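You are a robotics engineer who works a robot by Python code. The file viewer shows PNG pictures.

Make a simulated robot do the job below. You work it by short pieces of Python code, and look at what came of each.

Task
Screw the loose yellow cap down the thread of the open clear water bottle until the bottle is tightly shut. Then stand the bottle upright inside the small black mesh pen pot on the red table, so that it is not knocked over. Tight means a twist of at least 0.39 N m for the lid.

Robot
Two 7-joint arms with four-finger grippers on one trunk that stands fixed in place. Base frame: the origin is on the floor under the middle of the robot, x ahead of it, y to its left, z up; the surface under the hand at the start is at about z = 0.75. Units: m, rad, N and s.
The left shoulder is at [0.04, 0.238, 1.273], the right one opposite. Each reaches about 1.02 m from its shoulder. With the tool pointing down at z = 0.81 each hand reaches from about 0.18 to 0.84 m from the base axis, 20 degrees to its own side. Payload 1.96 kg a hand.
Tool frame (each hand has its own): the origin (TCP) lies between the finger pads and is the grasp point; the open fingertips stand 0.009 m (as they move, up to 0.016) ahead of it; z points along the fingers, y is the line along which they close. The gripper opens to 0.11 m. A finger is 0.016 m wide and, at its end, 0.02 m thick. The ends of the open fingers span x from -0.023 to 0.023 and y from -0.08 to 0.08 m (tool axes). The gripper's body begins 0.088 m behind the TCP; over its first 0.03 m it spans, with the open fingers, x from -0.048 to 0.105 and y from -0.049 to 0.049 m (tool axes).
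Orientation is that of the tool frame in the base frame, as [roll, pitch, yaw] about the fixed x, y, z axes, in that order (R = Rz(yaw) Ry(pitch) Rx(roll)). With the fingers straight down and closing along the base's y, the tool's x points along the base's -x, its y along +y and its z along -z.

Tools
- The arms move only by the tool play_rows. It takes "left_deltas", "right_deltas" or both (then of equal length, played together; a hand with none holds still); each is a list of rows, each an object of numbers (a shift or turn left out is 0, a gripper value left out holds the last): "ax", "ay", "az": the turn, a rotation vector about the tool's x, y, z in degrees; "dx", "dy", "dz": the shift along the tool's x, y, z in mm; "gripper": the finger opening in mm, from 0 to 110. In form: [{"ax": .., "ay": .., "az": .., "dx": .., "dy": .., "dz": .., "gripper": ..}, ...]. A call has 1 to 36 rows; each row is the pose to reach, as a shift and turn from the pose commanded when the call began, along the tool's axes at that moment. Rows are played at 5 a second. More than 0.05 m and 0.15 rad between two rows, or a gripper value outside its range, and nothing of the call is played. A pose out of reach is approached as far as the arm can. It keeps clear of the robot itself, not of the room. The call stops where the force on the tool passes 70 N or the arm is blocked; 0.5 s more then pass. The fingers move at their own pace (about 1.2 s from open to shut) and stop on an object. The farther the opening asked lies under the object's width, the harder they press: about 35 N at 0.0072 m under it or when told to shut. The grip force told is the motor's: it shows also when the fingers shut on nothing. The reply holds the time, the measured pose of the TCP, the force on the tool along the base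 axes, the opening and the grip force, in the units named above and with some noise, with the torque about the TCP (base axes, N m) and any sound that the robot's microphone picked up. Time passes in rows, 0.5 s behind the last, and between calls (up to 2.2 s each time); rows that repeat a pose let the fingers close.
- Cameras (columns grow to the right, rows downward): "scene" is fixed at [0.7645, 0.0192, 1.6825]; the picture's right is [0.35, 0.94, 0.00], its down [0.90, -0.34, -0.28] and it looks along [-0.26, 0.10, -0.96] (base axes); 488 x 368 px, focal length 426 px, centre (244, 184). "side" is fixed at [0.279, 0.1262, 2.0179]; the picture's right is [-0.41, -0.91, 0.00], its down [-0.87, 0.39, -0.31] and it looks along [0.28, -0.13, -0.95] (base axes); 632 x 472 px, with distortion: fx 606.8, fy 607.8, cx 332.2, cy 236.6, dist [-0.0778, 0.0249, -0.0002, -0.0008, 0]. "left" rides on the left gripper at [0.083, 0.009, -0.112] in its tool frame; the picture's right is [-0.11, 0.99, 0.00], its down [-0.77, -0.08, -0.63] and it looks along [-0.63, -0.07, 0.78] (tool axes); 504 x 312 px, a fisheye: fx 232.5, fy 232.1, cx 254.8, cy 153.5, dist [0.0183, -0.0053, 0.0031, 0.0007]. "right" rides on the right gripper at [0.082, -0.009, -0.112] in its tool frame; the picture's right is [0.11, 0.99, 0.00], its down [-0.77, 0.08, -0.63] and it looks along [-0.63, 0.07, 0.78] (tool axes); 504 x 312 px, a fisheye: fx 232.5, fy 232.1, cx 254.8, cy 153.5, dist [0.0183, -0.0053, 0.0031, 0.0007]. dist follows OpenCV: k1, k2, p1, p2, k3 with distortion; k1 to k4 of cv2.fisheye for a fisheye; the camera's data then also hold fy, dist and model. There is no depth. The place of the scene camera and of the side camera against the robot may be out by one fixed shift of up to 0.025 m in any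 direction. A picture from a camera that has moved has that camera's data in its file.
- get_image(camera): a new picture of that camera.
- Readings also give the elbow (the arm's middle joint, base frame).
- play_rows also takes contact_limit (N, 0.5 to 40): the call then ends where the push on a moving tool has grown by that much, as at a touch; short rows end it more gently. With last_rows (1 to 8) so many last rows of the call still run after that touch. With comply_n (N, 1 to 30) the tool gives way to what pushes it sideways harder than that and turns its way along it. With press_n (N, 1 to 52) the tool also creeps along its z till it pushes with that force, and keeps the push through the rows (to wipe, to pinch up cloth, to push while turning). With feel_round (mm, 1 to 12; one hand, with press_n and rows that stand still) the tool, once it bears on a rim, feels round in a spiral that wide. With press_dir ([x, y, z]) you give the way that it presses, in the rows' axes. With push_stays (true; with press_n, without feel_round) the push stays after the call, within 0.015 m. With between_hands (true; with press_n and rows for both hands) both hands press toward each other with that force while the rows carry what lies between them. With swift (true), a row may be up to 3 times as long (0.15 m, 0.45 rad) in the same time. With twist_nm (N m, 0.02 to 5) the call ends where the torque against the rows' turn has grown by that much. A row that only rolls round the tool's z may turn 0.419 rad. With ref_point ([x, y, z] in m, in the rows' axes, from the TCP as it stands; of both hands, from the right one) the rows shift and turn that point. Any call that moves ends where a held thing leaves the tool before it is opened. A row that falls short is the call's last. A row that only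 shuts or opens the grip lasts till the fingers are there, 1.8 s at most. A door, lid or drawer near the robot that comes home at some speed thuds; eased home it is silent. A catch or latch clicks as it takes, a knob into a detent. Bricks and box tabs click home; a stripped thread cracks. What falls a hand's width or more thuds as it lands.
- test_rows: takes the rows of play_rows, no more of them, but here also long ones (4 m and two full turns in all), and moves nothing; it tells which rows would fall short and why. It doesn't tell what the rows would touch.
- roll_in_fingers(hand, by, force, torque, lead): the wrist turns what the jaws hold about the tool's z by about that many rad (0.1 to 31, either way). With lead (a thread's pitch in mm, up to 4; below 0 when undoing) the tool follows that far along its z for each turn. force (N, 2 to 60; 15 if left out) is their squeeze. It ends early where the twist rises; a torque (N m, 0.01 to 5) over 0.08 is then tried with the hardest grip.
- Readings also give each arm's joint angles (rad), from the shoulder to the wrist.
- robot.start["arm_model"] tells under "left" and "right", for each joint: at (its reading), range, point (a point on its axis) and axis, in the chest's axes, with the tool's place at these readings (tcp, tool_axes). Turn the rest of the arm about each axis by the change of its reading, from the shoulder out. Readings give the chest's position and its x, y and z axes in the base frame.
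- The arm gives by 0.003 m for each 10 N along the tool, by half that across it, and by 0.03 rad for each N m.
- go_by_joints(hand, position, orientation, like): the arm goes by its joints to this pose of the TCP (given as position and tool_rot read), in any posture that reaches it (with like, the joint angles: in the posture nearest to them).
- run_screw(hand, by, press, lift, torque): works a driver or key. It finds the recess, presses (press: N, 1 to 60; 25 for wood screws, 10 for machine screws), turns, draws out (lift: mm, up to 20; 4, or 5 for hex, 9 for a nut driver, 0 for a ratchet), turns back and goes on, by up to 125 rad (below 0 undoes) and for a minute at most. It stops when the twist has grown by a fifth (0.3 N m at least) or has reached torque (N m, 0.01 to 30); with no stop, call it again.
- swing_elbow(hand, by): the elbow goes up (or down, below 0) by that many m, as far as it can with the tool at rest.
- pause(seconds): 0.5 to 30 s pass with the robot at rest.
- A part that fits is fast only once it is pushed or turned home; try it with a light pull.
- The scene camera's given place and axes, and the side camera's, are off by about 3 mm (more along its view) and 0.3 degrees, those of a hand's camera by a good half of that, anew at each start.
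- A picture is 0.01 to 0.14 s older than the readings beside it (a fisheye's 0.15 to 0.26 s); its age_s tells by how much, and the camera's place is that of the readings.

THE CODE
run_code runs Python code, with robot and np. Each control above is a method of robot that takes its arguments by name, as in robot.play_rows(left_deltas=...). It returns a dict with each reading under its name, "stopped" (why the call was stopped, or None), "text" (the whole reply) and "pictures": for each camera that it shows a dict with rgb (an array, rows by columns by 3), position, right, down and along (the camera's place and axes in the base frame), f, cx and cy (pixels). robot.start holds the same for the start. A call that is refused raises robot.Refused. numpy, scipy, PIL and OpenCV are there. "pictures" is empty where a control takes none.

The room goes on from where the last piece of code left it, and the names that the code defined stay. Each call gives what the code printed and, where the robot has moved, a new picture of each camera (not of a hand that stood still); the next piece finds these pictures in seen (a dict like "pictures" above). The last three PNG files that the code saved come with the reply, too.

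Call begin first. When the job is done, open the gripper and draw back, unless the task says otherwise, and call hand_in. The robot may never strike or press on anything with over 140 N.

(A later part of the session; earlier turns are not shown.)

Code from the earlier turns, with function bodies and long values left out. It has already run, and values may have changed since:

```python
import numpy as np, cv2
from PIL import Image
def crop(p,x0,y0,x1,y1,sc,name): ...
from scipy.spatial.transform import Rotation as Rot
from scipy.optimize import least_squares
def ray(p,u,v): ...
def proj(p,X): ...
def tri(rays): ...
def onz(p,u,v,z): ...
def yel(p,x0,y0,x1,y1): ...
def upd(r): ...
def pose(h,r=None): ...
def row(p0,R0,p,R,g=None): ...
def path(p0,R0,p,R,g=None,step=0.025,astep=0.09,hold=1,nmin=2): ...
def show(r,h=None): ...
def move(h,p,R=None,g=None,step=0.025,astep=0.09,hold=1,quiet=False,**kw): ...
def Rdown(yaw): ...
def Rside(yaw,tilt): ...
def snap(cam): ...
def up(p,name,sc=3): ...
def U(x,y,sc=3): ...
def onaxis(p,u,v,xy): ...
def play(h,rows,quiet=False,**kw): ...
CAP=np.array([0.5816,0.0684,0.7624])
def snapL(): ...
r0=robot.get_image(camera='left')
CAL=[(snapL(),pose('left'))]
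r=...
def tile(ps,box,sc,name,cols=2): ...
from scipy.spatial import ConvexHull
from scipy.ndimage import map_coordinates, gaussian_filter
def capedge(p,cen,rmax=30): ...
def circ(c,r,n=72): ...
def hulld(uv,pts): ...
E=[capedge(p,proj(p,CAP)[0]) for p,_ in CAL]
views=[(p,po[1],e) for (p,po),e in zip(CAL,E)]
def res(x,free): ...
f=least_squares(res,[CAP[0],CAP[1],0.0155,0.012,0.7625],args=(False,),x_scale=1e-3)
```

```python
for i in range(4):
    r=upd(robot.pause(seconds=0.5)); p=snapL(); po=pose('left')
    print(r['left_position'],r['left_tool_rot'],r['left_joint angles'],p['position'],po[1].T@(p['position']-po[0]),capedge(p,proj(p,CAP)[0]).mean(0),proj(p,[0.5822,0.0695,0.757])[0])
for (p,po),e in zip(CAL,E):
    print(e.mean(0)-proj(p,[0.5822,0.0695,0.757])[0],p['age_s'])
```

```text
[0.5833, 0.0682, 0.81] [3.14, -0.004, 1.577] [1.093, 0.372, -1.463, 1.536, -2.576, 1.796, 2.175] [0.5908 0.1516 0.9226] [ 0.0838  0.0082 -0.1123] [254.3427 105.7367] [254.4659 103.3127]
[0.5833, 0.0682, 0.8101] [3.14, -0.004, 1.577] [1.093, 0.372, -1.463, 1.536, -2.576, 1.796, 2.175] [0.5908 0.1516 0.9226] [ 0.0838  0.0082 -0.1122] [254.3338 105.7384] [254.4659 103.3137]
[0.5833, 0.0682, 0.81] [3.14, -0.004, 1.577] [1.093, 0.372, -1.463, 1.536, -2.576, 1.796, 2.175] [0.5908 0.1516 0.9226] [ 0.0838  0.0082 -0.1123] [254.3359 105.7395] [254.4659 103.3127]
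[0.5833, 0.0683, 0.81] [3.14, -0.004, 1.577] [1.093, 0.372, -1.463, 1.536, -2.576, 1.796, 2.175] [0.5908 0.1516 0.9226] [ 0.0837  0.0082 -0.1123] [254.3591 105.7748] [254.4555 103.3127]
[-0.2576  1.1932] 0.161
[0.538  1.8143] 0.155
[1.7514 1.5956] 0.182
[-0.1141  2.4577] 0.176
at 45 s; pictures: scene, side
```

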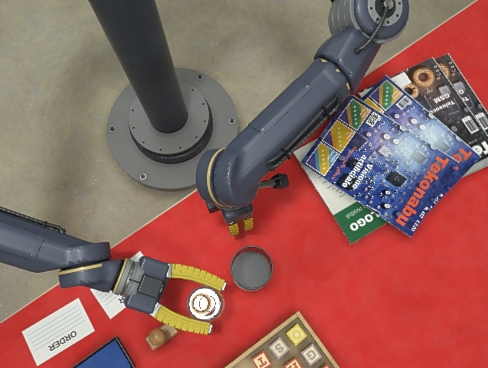

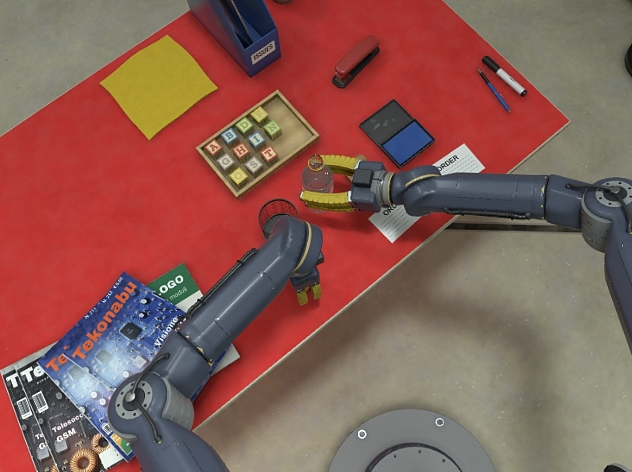

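```python
camL_p=np.array([0.083,0.0085,-0.1123]); 
camL_R=np.mean([po[1].T@np.stack([p['right'],p['down'],p['along']],1) for p,po in CAL],0)
u,_,vt=np.linalg.svd(camL_R); camL_R=u@vt; print(camL_R.T)
def camat(p,pos,R):
    q=dict(p); q['position']=pos+R@camL_p; A=R@camL_R; q['right'],q['down'],q['along']=A.T; return q
C=[(np.array([CAP[0],CAP[1],0.81]),Rdown(0))]
for k,yaw in enumerate((90,180,270)):
    pm,Rm=CAL[k][1]; pc,Rc=C[-1]
    C.append((pc+Rc@Rm.T@(np.array([CAP[0],CAP[1],0.81])-pm),Rc@Rm.T@Rdown(yaw)))
for nm,ps in (('cmd',C),('meas',[q[1] for q in CAL])):
    views=[(camat(CAL[k][0],*ps[k]),ps[k][1],E[k]) for k in range(4)]
    f=least_squares(res,[CAP[0],CAP[1],0.0155,0.012,0,0],args=(True,),x_scale=1e-3); print(nm,f.x,np.sqrt(np.mean(f.fun**2)))
for k in range(4): print(C[k][0],Rot.from_matrix(C[k][1]).as_euler('xyz'),CAL[k][1][0],Rot.from_matrix(CAL[k][1][1]).as_euler('xyz'))
```

```text
[[-0.1067  0.9943  0.001 ]
 [-0.7714 -0.0821 -0.631 ]
 [-0.6273 -0.0681  0.7758]]
cmd [ 0.582   0.0688  0.0155  0.0099 -0.0005 -0.0002] 0.7106504300087627
meas [ 0.5819  0.0688  0.0156  0.0103  0.0001 -0.0008] 0.6139824754485342
[0.5816 0.0684 0.81  ] [3.1416 0.     3.1416] [0.5822 0.0692 0.8106] [-3.14  -0.001  3.139]
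[0.581  0.0676 0.8094] [-3.1406  0.0016 -1.5682] [0.5802 0.0663 0.8108] [ 3.14  -0.001 -1.563]
[0.5824 0.0697 0.8086] [-3.139  -0.0026 -0.0052] [0.5816 0.0697 0.8098] [-3.139 -0.003 -0.011]
[0.5824 0.0684 0.8088] [-3.1412 -0.      1.5766] [0.5832 0.0683 0.81  ] [ 3.139 -0.003  1.579]
at 45 s; pictures: none, as the robot has not moved
```

```python
CAP=np.array([0.582,0.069,0.7624])
r=move('left',[CAP[0],CAP[1]+0.06,0.81],Rdown(270),g=28,hold=3)
r=move('left',[CAP[0],CAP[1]+0.06,0.778],Rdown(270),hold=2,step=0.01,contact_limit=3)
r=play('left',[dict(dz=0.8*i) for i in range(1,31)],contact_limit=2.5)
print(r['text'])
r=upd(robot.pause(seconds=0.6)); print(r['left_position'],r['left_ft_force'],r.get('left_mean force'))
```

```text
t 46.8 stopped None
  left [0.5797, 0.1287, 0.8098] [-3.14, 0.004, 1.577] F [-0.4, 0.4, 0.8] T [-0.03, 0.0, 0.0] w 0.0295 g 4.0
t 48.8 stopped None
  left [0.5825, 0.1292, 0.7775] [3.139, -0.004, 1.568] F [-0.2, 0.8, 0.1] T [-0.02, -0.03, -0.01] w 0.0295 g 3.7
t 53.2 stopped stopped in row 19 (left hand): the force on the tool changed by as much as was asked; the commanded pose now lies on the row's line, as far along as the tool got
  left [0.5831, 0.1292, 0.7655] [3.139, -0.004, 1.568] F [-0.1, 1.0, -0.1] T [0.0, 0.0, -0.02] w 0.0295 g 4.1
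time: 53.2
left_position: [0.5831, 0.1292, 0.7655]
left_tool_rot: [3.139, -0.004, 1.568]
left_ft_force: [-0.1, 1.0, -0.1]
left_torque: [0.0, 0.0, -0.02]
left_gripper_width: 0.0295
left_grasp_force: 4.1
left_joint angles: [1.031, 0.466, -1.47, 1.515, -2.559, 1.682, 2.122]
left_elbow: [0.3943, 0.4091, 1.0675]
right_position: [0.7437, -0.0373, 0.8558]
right_tool_rot: [-3.141, 1.229, -2.24]
right_ft_force: [-0.3, -0.4, 0.2]
right_torque: [0.02, 0.06, 0.0]
right_gripper_width: 0.0589
right_grasp_force: 19.1
right_joint angles: [1.089, 0.515, -1.677, 1.314, 1.15, 0.098, 0.024]
right_elbow: [0.3957, -0.4308, 1.0846]
left joints allow a turn about the tool's z of: [5.585, -1.047]
chest position: [0.0006, 0.0013, 1.2725]
chest axes: [[1.0, 0.0, 0.0], [0.0, 1.0, 0.0], [0.0, 0.0, 1.0]]
stopped in row 19 (left hand): the force on the tool changed by as much as was asked; the commanded pose now lies on the row's line, as far along as the tool got
[0.5832, 0.1292, 0.7655] [0.0, -0.1, 0.5] [-0.01, 0.24, 0.64]
at 54 s; pictures: scene, left, side
```

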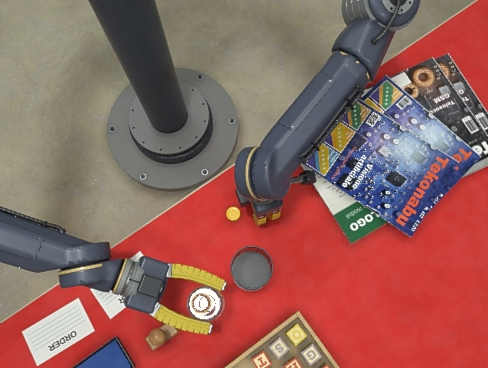

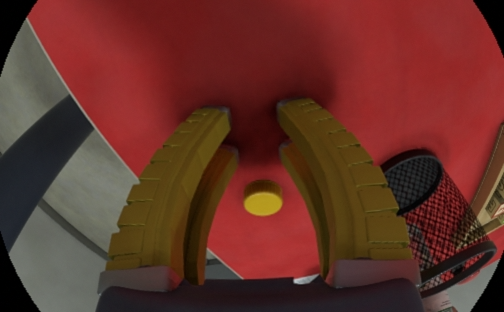

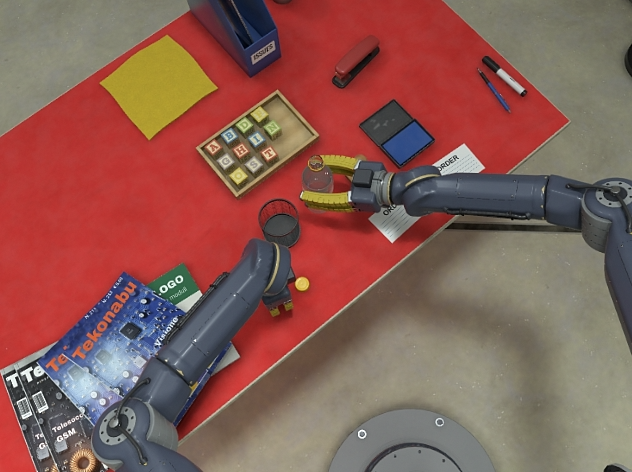

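```python
r=play('left',[dict(dz=-4),dict(dz=-12),dict(dz=-22),dict(dz=-28),dict(dz=-28)])
r=move('left',[CAP[0],CAP[1],0.79],Rdown(270),g=46,hold=3)
r=move('left',[CAP[0],CAP[1],0.7687],Rdown(270),hold=2,step=0.004,contact_limit=3)
p=snapL(); tile([p],(190,70,320,180),8,'a.png',cols=1)
e=capedge(p,proj(p,CAP)[0],27)
```

```text
t 55.1 stopped None
  left [0.5837, 0.1291, 0.793] [3.137, -0.004, 1.568] F [0.4, 0.5, 0.7] T [0.01, -0.03, 0.0] w 0.0295 g 4.0
t 56.6 stopped None
  left [0.5817, 0.0698, 0.7906] [3.14, 0.005, 1.57] F [-0.1, 0.1, 0.1] T [0.02, 0.0, 0.0] w 0.0471 g 3.3
t 59.0 stopped None
  left [0.5818, 0.0676, 0.7685] [-3.138, -0.002, 1.569] F [-0.3, -0.4, 0.0] T [-0.01, -0.01, 0.01] w 0.0471 g 2.9
at 59 s; pictures: scene, left, side, a.png
```

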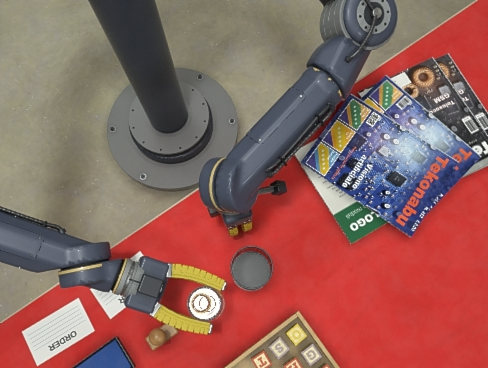

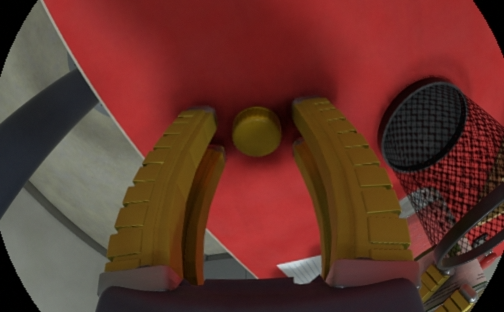

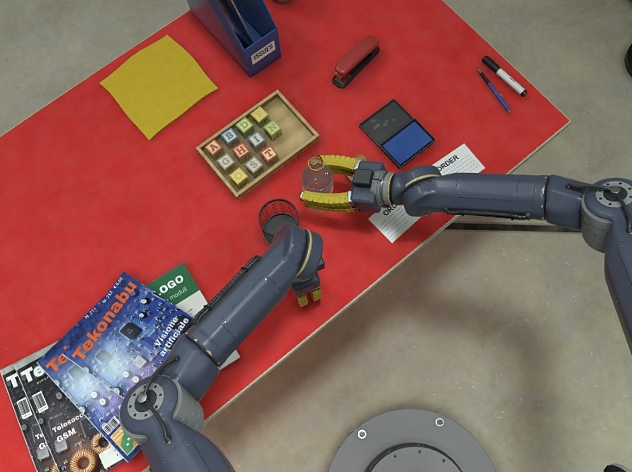

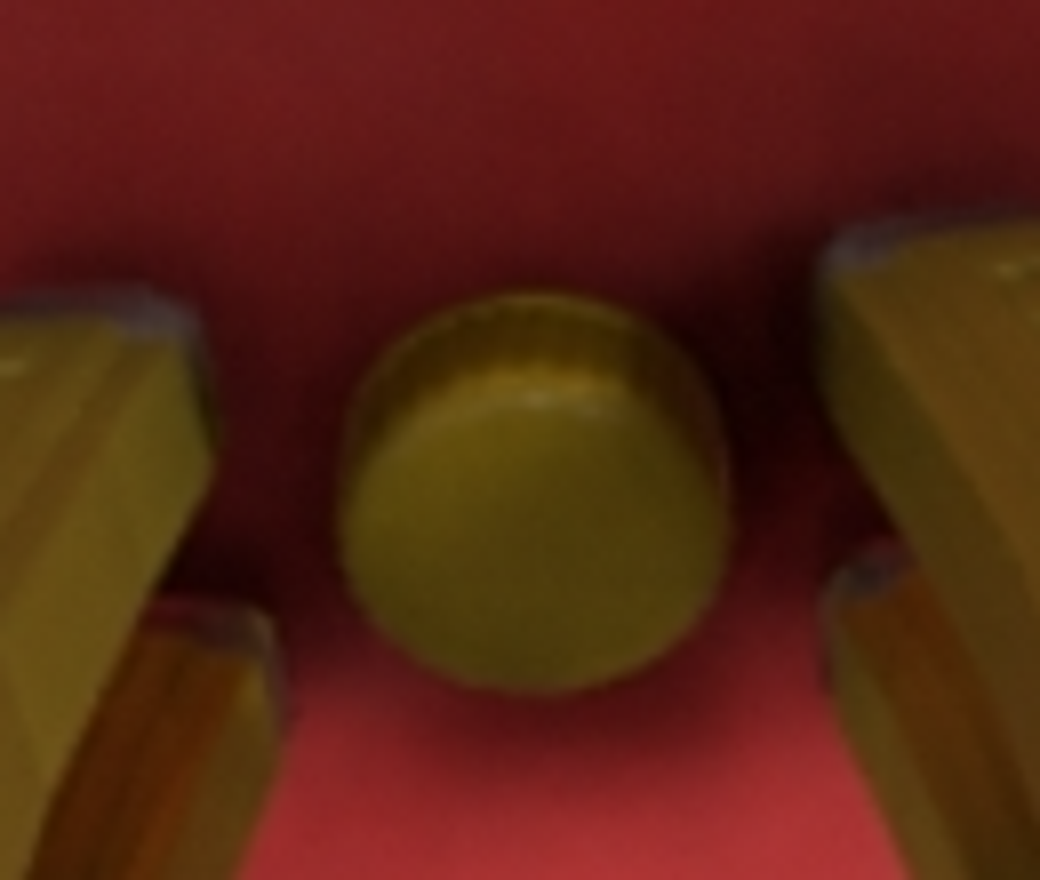

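```python
def toolcam(p): return camat(p,np.zeros(3),np.eye(3))
def fitcap(p,e,ztop,r=0.0155,h=0.010):
    q=toolcam(p)
    def rs(x):
        M=np.vstack([circ([x[0],x[1],ztop],x[2]),circ([x[0],x[1],ztop+h],x[2])]); return hulld(proj(q,M),e)
    f=least_squares(rs,[0,0,r],x_scale=1e-3,loss='soft_l1',f_scale=0.5); return f.x,np.sqrt(np.mean(f.fun**2))
e=capedge(p,(256.5,131.5),28)
print(len(e),fitcap(p,e,0.7685-0.7625))
x,_=fitcap(p,e,0.7685-0.7625)
dx=(x[0]-0.0002)*1000; dy=(x[1]-0.0005)*1000
print(dx,dy)
r=play('left',[dict(dx=dx,dy=dy,gripper=38),dict(dx=dx,dy=dy),dict(dx=dx,dy=dy)])
r=play('left',[dict(gripper=31),{},{},{}])
p=snapL(); pc1=p
r=play('left',[dict(gripper=24),{},{},{},{}])
p=snapL(); tile([pc1,p],(190,70,320,180),6,'a.png',cols=2)
```

```text
72 (array([0.0008, 0.0004, 0.0154]), np.float64(1.1591934279457201))
0.5799940212419433 -0.138880265783953
t 60.2 stopped None
  left [0.5817, 0.0676, 0.7685] [-3.138, -0.002, 1.569] F [0.5, -0.1, 0.3] T [0.02, -0.01, 0.01] w 0.0396 g 3.5
t 61.6 stopped None
  left [0.5819, 0.068, 0.7685] [-3.138, -0.002, 1.569] F [0.0, -0.6, -0.9] T [-0.01, 0.01, -0.02] w 0.0325 g 3.4
t 63.2 stopped None
  left [0.5819, 0.068, 0.7685] [-3.138, -0.002, 1.569] F [0.2, -0.4, -0.1] T [0.0, 0.02, 0.02] w 0.0249 g 4.2
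at 63 s; pictures: scene, left, side, a.png
```

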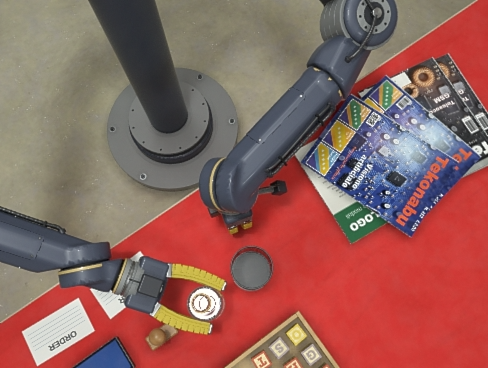

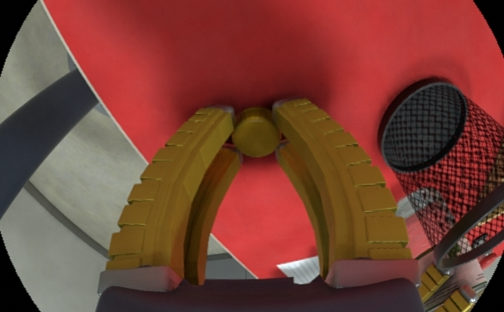

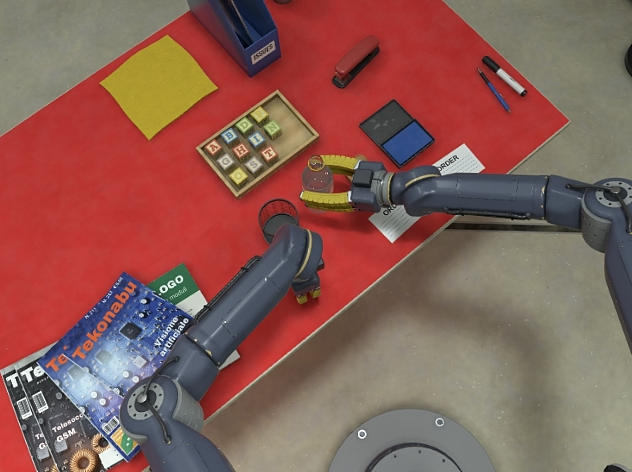

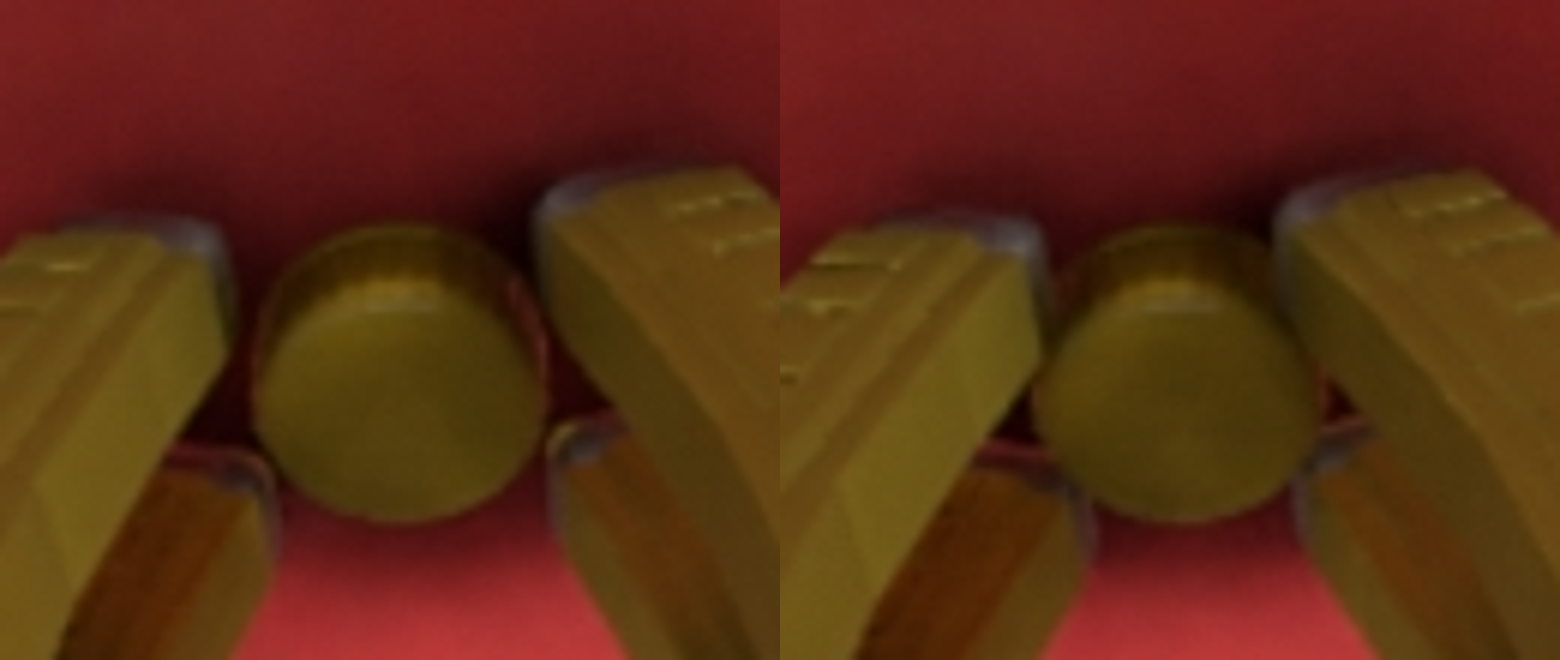

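```python
pc2=p
r=play('left',[dict(gripper=19),{},{},{},{}])
p=snapL(); tile([pc2,p],(190,70,320,180),6,'a.png',cols=2)
```

```text
t 64.8 stopped None
  left [0.5819, 0.068, 0.7685] [-3.138, -0.002, 1.569] F [-0.2, -0.2, 0.6] T [-0.02, 0.02, -0.03] w 0.0202 g 5.2
at 65 s; pictures: scene, left, side, a.png
```

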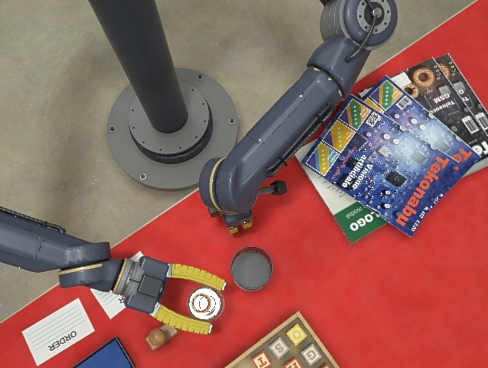

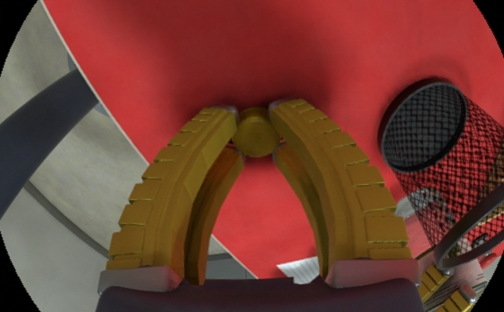

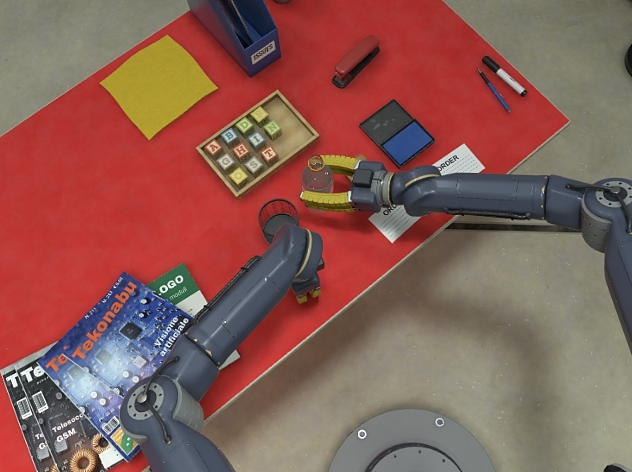

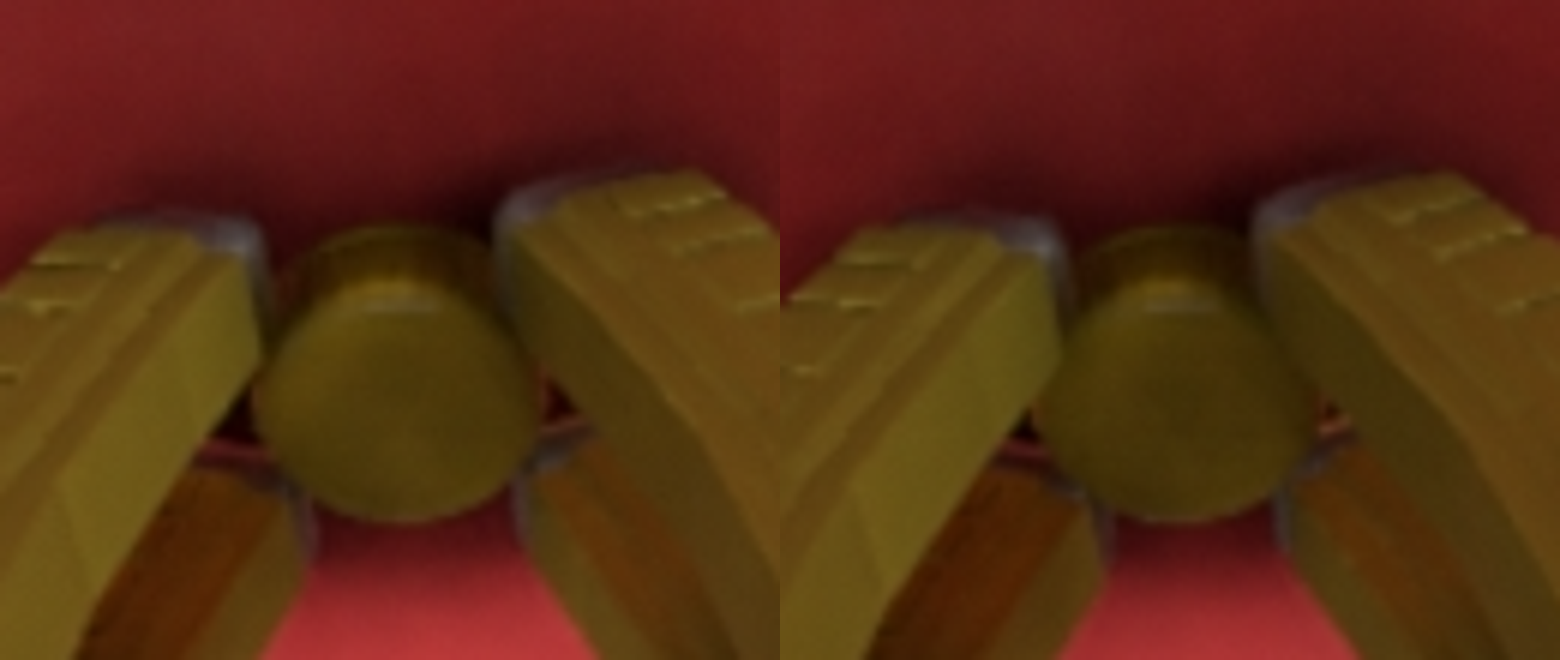

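```python
pc3=p
r=play('left',[dict(gripper=14),{},{},{},{}])
p=snapL(); tile([pc3,p],(190,70,320,180),6,'a.png',cols=2)
```

```text
t 66.4 stopped None
  left [0.5819, 0.068, 0.7687] [-3.138, -0.002, 1.569] F [1.0, 0.2, 1.8] T [-0.02, 0.01, -0.02] w 0.0186 g 19.2
at 66 s; pictures: scene, side, a.png
```

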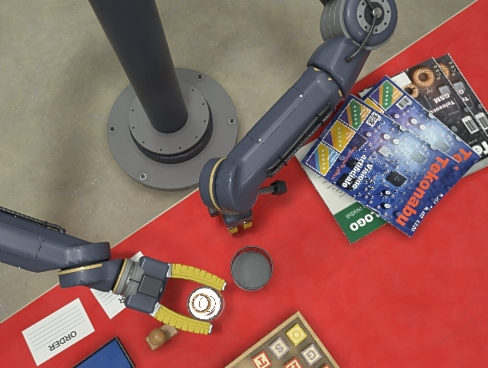

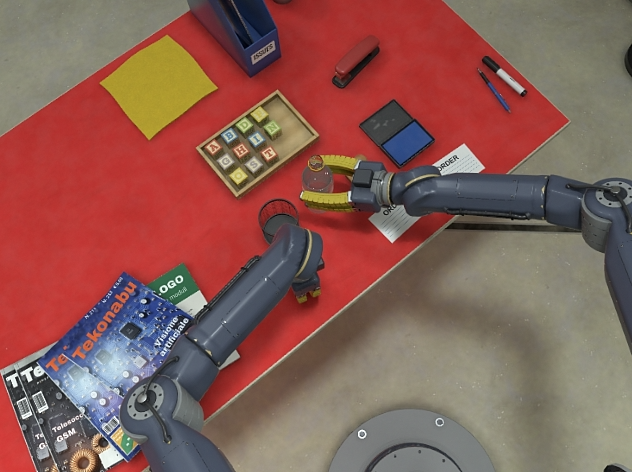

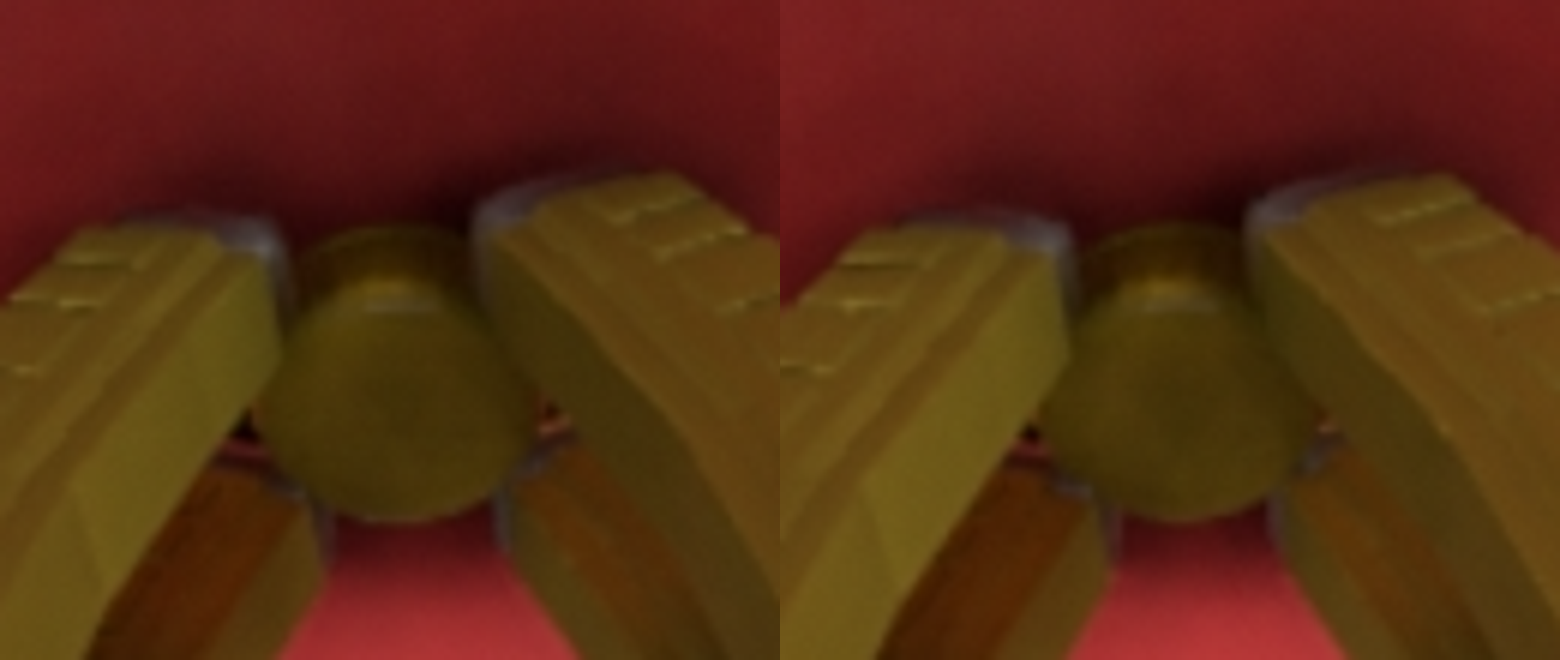

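```python
pc4=p
r=play('left',[dict(dz=-2),dict(dz=-6),dict(dz=-14),dict(dz=-24),dict(dz=-34),dict(dz=-40),dict(dz=-40)])
p=snapL(); tile([pc4,p],(190,70,320,180),6,'a.png',cols=2)
r=move('left',[0.615,0.04,0.815],Rdown(270),hold=3,step=0.015)
pr=snap('right'); 
uv=proj(pr,pose('left')[0]+[0,0,-0.012])[0]; print(uv)
def cropc(p,uv,w,h,sc,name,flip=False):
    x0=int(np.clip(uv[0]-w//2,0,p['rgb'].shape[1]-w)); y0=int(np.clip(uv[1]-h//2,0,p['rgb'].shape[0]-h))
    a=p['rgb'][y0:y0+h,x0:x0+w]
    if flip:a=a[::-1,::-1]
    Image.fromarray(a).resize((w*sc,h*sc),Image.BICUBIC).save(name); return x0,y0
print(cropc(pr,uv,120,100,8,'b.png',True))
```

```text
t 68.1 stopped None
  left [0.5815, 0.0689, 0.8083] [-3.138, -0.002, 1.569] F [-1.0, 0.5, 0.3] T [-0.03, 0.0, -0.01] w 0.0178 g 17.9
t 69.8 stopped None
  left [0.6147, 0.0406, 0.8144] [3.139, -0.001, 1.567] F [-0.1, -0.5, -0.3] T [0.01, -0.01, 0.01] w 0.0178 g 18.1
[472.765  100.7285]
(384, 50)
at 70 s; pictures: scene, left, side, a.png, b.png
```

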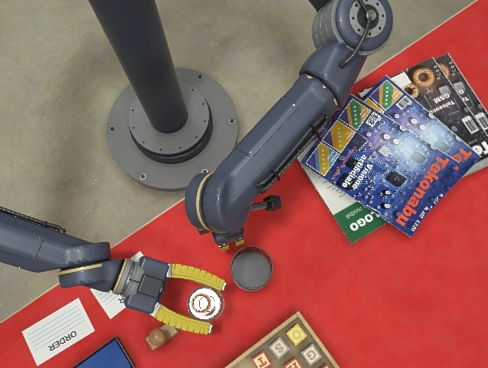

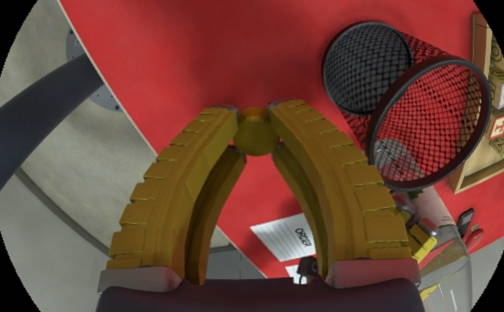

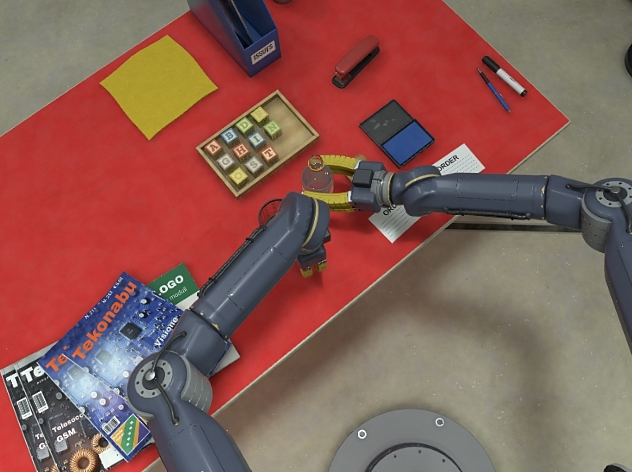

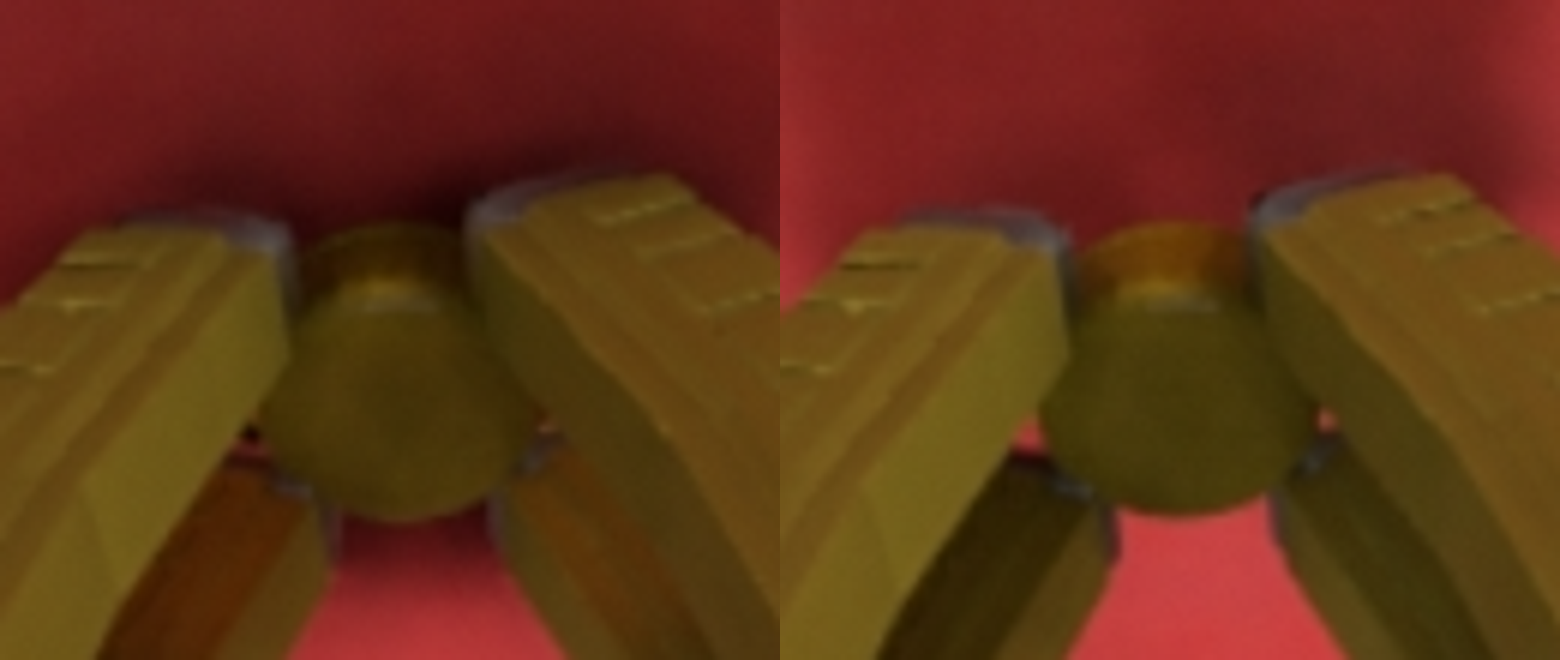

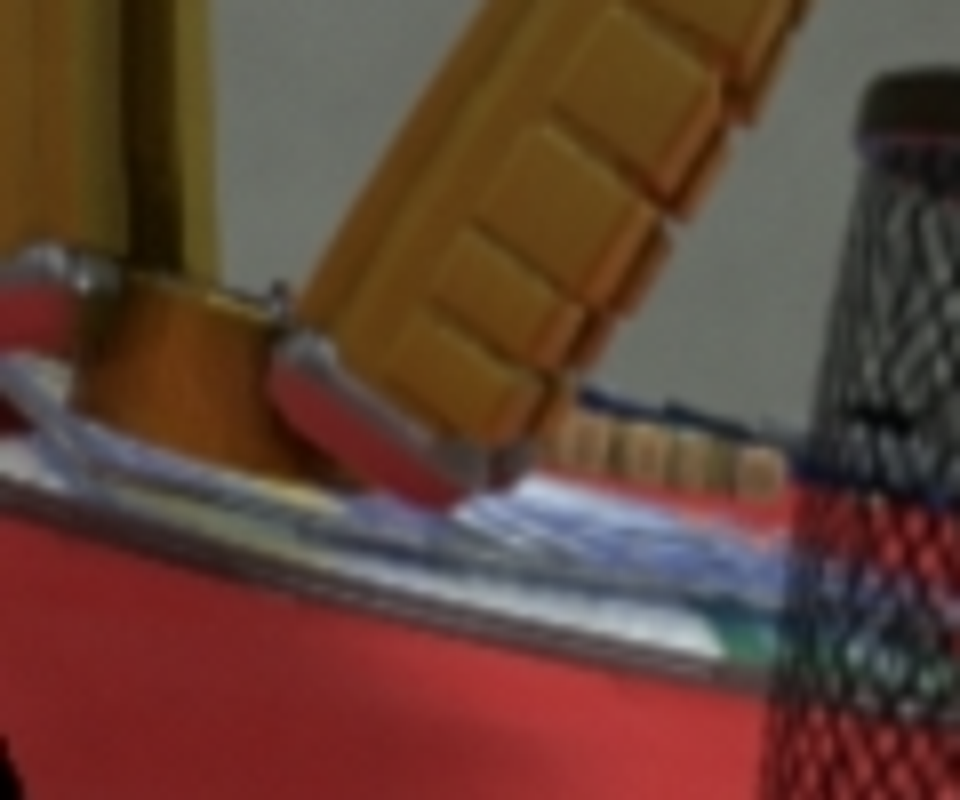

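```python
r=move('left',[0.585,0.066,0.80],Rdown(270),hold=2,step=0.015)
r=move('left',[0.585,0.066,0.775],Rdown(270),hold=2,step=0.008,contact_limit=3)
r=play('left',[dict(dz=0.6*i) for i in range(1,18)],contact_limit=2.5)
p1=snapL()
r=play('left',[dict(gripper=26),{},{},{}])
r=play('left',[dict(dz=0.5*i) for i in range(1,15)],contact_limit=2.5)
p=snapL(); tile([p1,p],(190,70,320,180),6,'a.png',cols=2)
```

```text
t 71.3 stopped None
  left [0.5857, 0.0657, 0.8002] [-3.137, -0.001, 1.579] F [0.1, -0.1, 0.6] T [0.01, -0.03, -0.03] w 0.0178 g 18.1
t 73.1 stopped None
  left [0.5858, 0.0657, 0.7755] [3.138, 0.003, 1.57] F [0.3, 0.5, 0.4] T [-0.01, 0.0, -0.01] w 0.0178 g 18.1
t 76.4 stopped stopped in row 14 (left hand): the force on the tool changed by as much as was asked; the commanded pose now lies on the row's line, as far along as the tool got
  left [0.5846, 0.0671, 0.7693] [3.138, 0.003, 1.57] F [-0.2, -0.5, 0.7] T [0.05, 0.06, -0.02] w 0.0183 g 18.3
t 77.8 stopped None
  left [0.5846, 0.0671, 0.7693] [3.138, 0.003, 1.57] F [-0.3, 0.1, 0.1] T [0.02, 0.02, -0.01] w 0.0276 g 4.2
t 80.6 stopped stopped in row 11 (left hand): the force on the tool changed by as much as was asked; the commanded pose now lies on the row's line, as far along as the tool got
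  left [0.5848, 0.067, 0.7648] [3.139, 0.001, 1.569] F [0.5, -0.4, 0.1] T [0.0, -0.01, -0.02] w 0.026 g 4.0
at 81 s; pictures: scene, left, side, a.png
```

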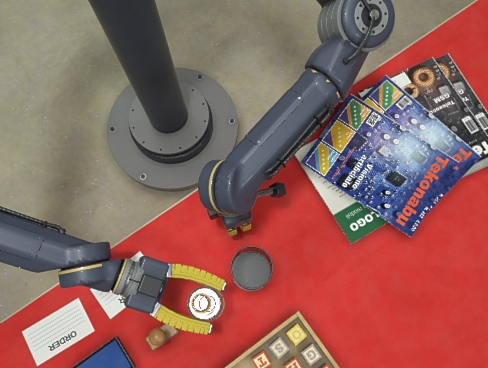

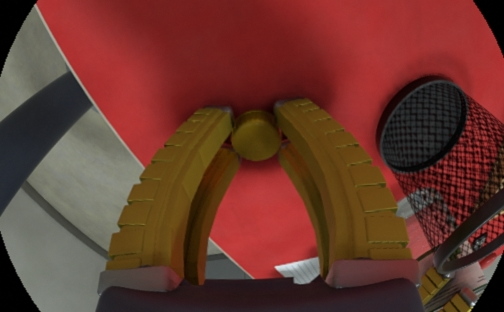

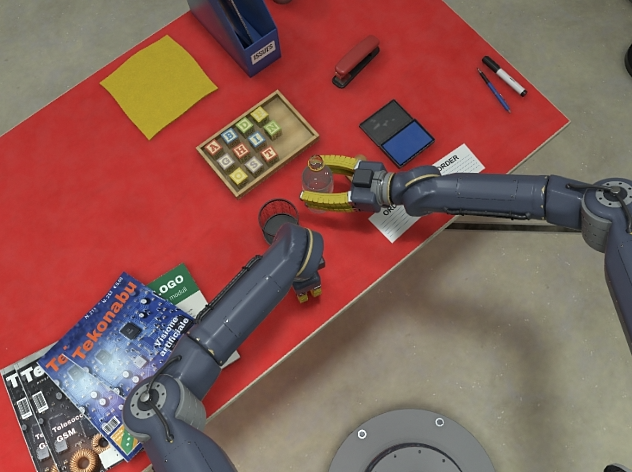

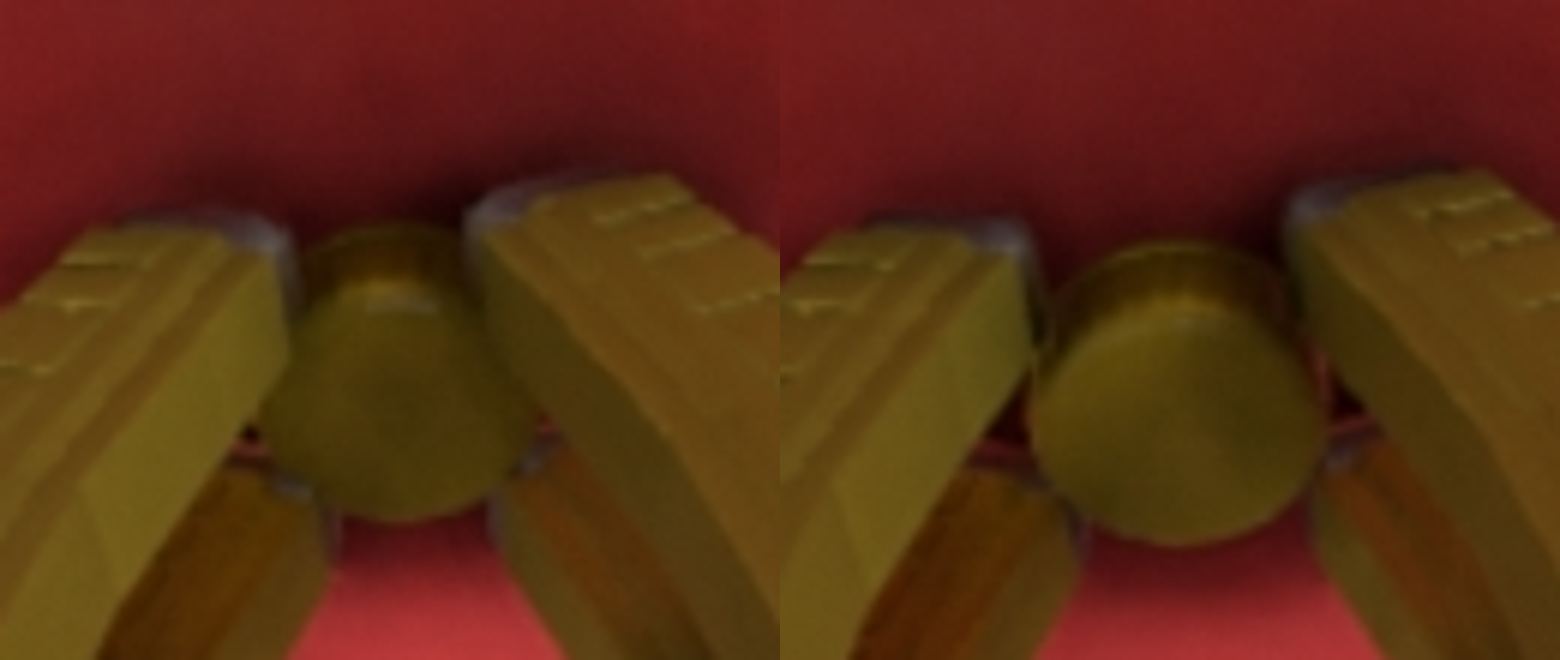

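```python
p1=p
r=play('left',[dict(dz=-0.3,gripper=14),dict(dz=-0.3),dict(dz=-0.3),dict(dz=-0.3),dict(dz=-0.3),dict(dz=-0.3)])
p2=snapL()
r=play('left',[dict(dz=-2),dict(dz=-6),dict(dz=-14),dict(dz=-24),dict(dz=-34),dict(dz=-40),dict(dz=-40)])
p3=snapL(); tile([p1,p2,p3],(200,80,310,180),5,'a.png',cols=3)
r=move('left',[0.625,0.035,0.825],Rdown(285),hold=3,step=0.015)
pr=snap('right'); 
uv=proj(pr,pose('left')[0]+[0,0,-0.012])[0]; print(uv)
print(cropc(pr,uv,120,100,8,'b.png',True))
```

```text
t 82.1 stopped None
  left [0.5847, 0.067, 0.765] [3.14, 0.0, 1.569] F [0.9, 0.6, 0.3] T [0.0, -0.03, 0.03] w 0.0187 g 18.9
t 83.8 stopped None
  left [0.5848, 0.0656, 0.8035] [3.14, 0.002, 1.569] F [0.0, 0.7, 0.6] T [-0.03, 0.02, 0.02] w 0.0187 g 19.2
t 85.7 stopped None
  left [0.6259, 0.0355, 0.8276] [3.141, 0.006, 1.826] F [0.6, -0.6, -0.7] T [0.04, -0.01, -0.01] w 0.0187 g 18.3
[457.3373 114.6811]
(384, 64)
at 86 s; pictures: scene, left, side, a.png, b.png
```

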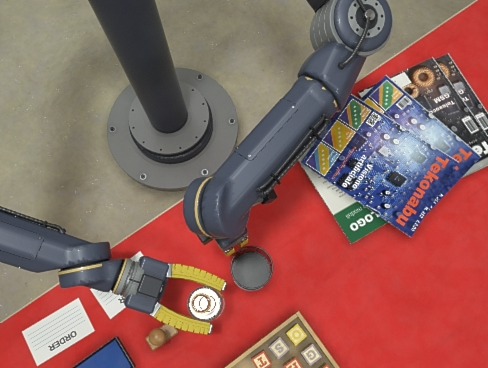

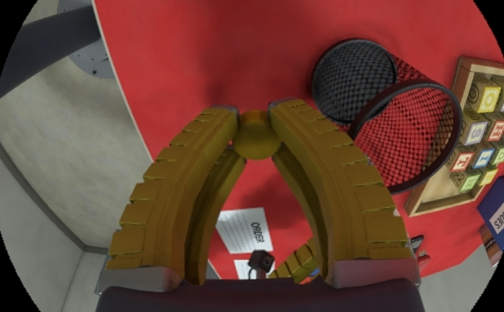

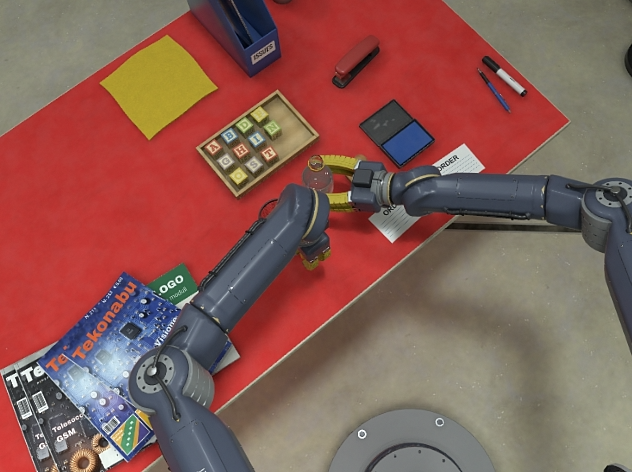

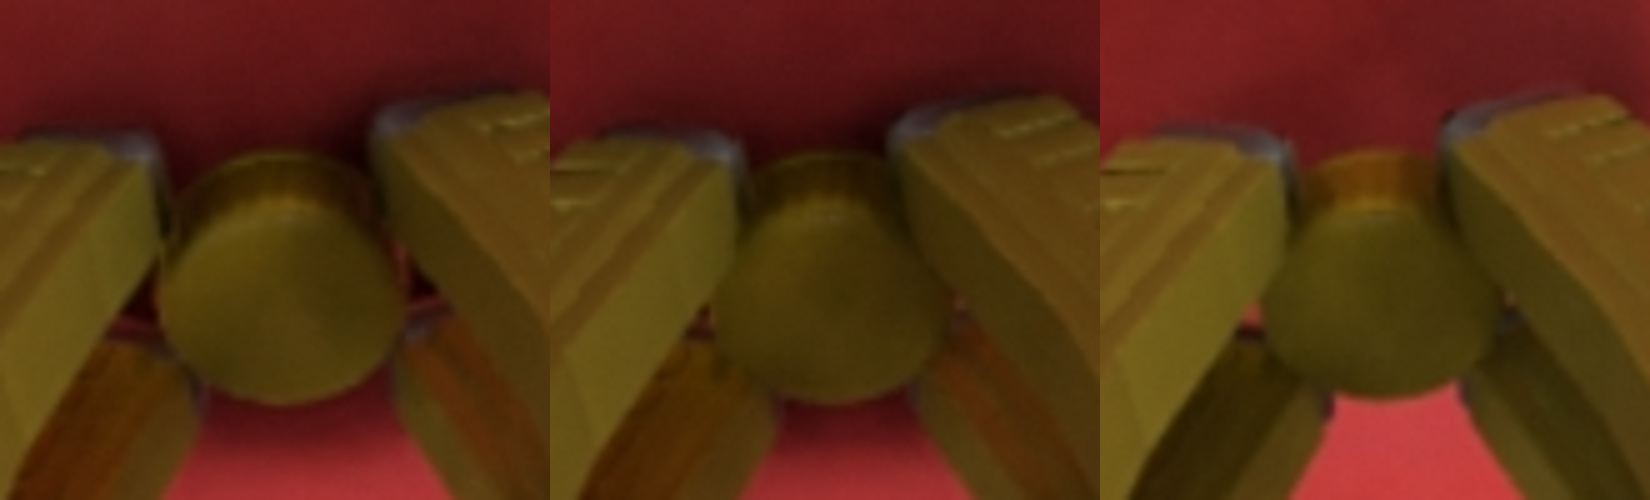

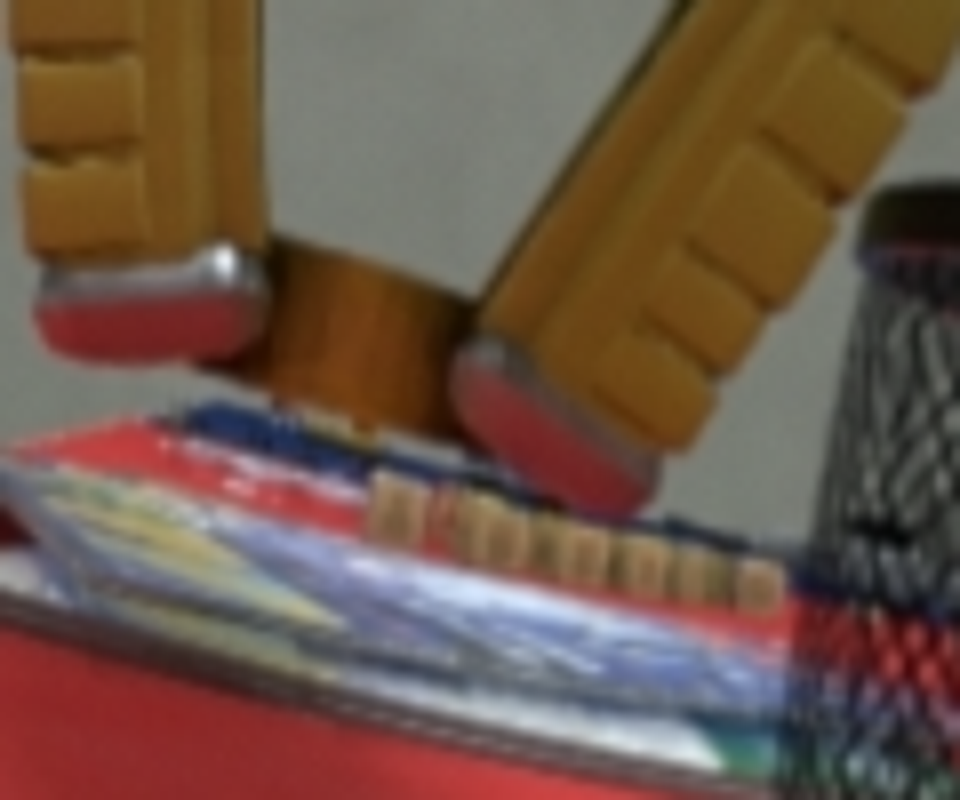

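```python
r=move('left',[0.62,0.04,1.04],Rdown(270),hold=1)
NK=np.array([0.7415,-0.043])
r=move('left',[NK[0],NK[1],1.035],Rdown(270),hold=3)
print(r['left_joint angles'],r['left_elbow'])
NV=[(snapL(),pose('left'))]
p0,R0=pose('left')
print(robot.test_rows(left_deltas=[dict(az=a) for a in (45,90,135,180,225,270)])['text'])
tile([NV[0][0]],(195,45,315,165),8,'a.png',cols=1)
```

```text
t 88.8 stopped None
  left [0.6189, 0.0381, 1.0386] [-3.14, -0.005, 1.576] F [-0.4, 0.7, -0.1] T [0.03, 0.04, 0.02] w 0.0187 g 18.0
t 91.3 stopped None
  left [0.7413, -0.0441, 1.0351] [-3.139, 0.001, 1.567] F [0.4, 0.4, 0.1] T [0.01, -0.03, 0.0] w 0.0179 g 18.4
[1.536, -0.054, -1.511, 0.75, -2.264, 1.934, 1.742] [0.4784, 0.1812, 1.26]
every row is in reach
at 91 s; pictures: scene, left, side, a.png
```

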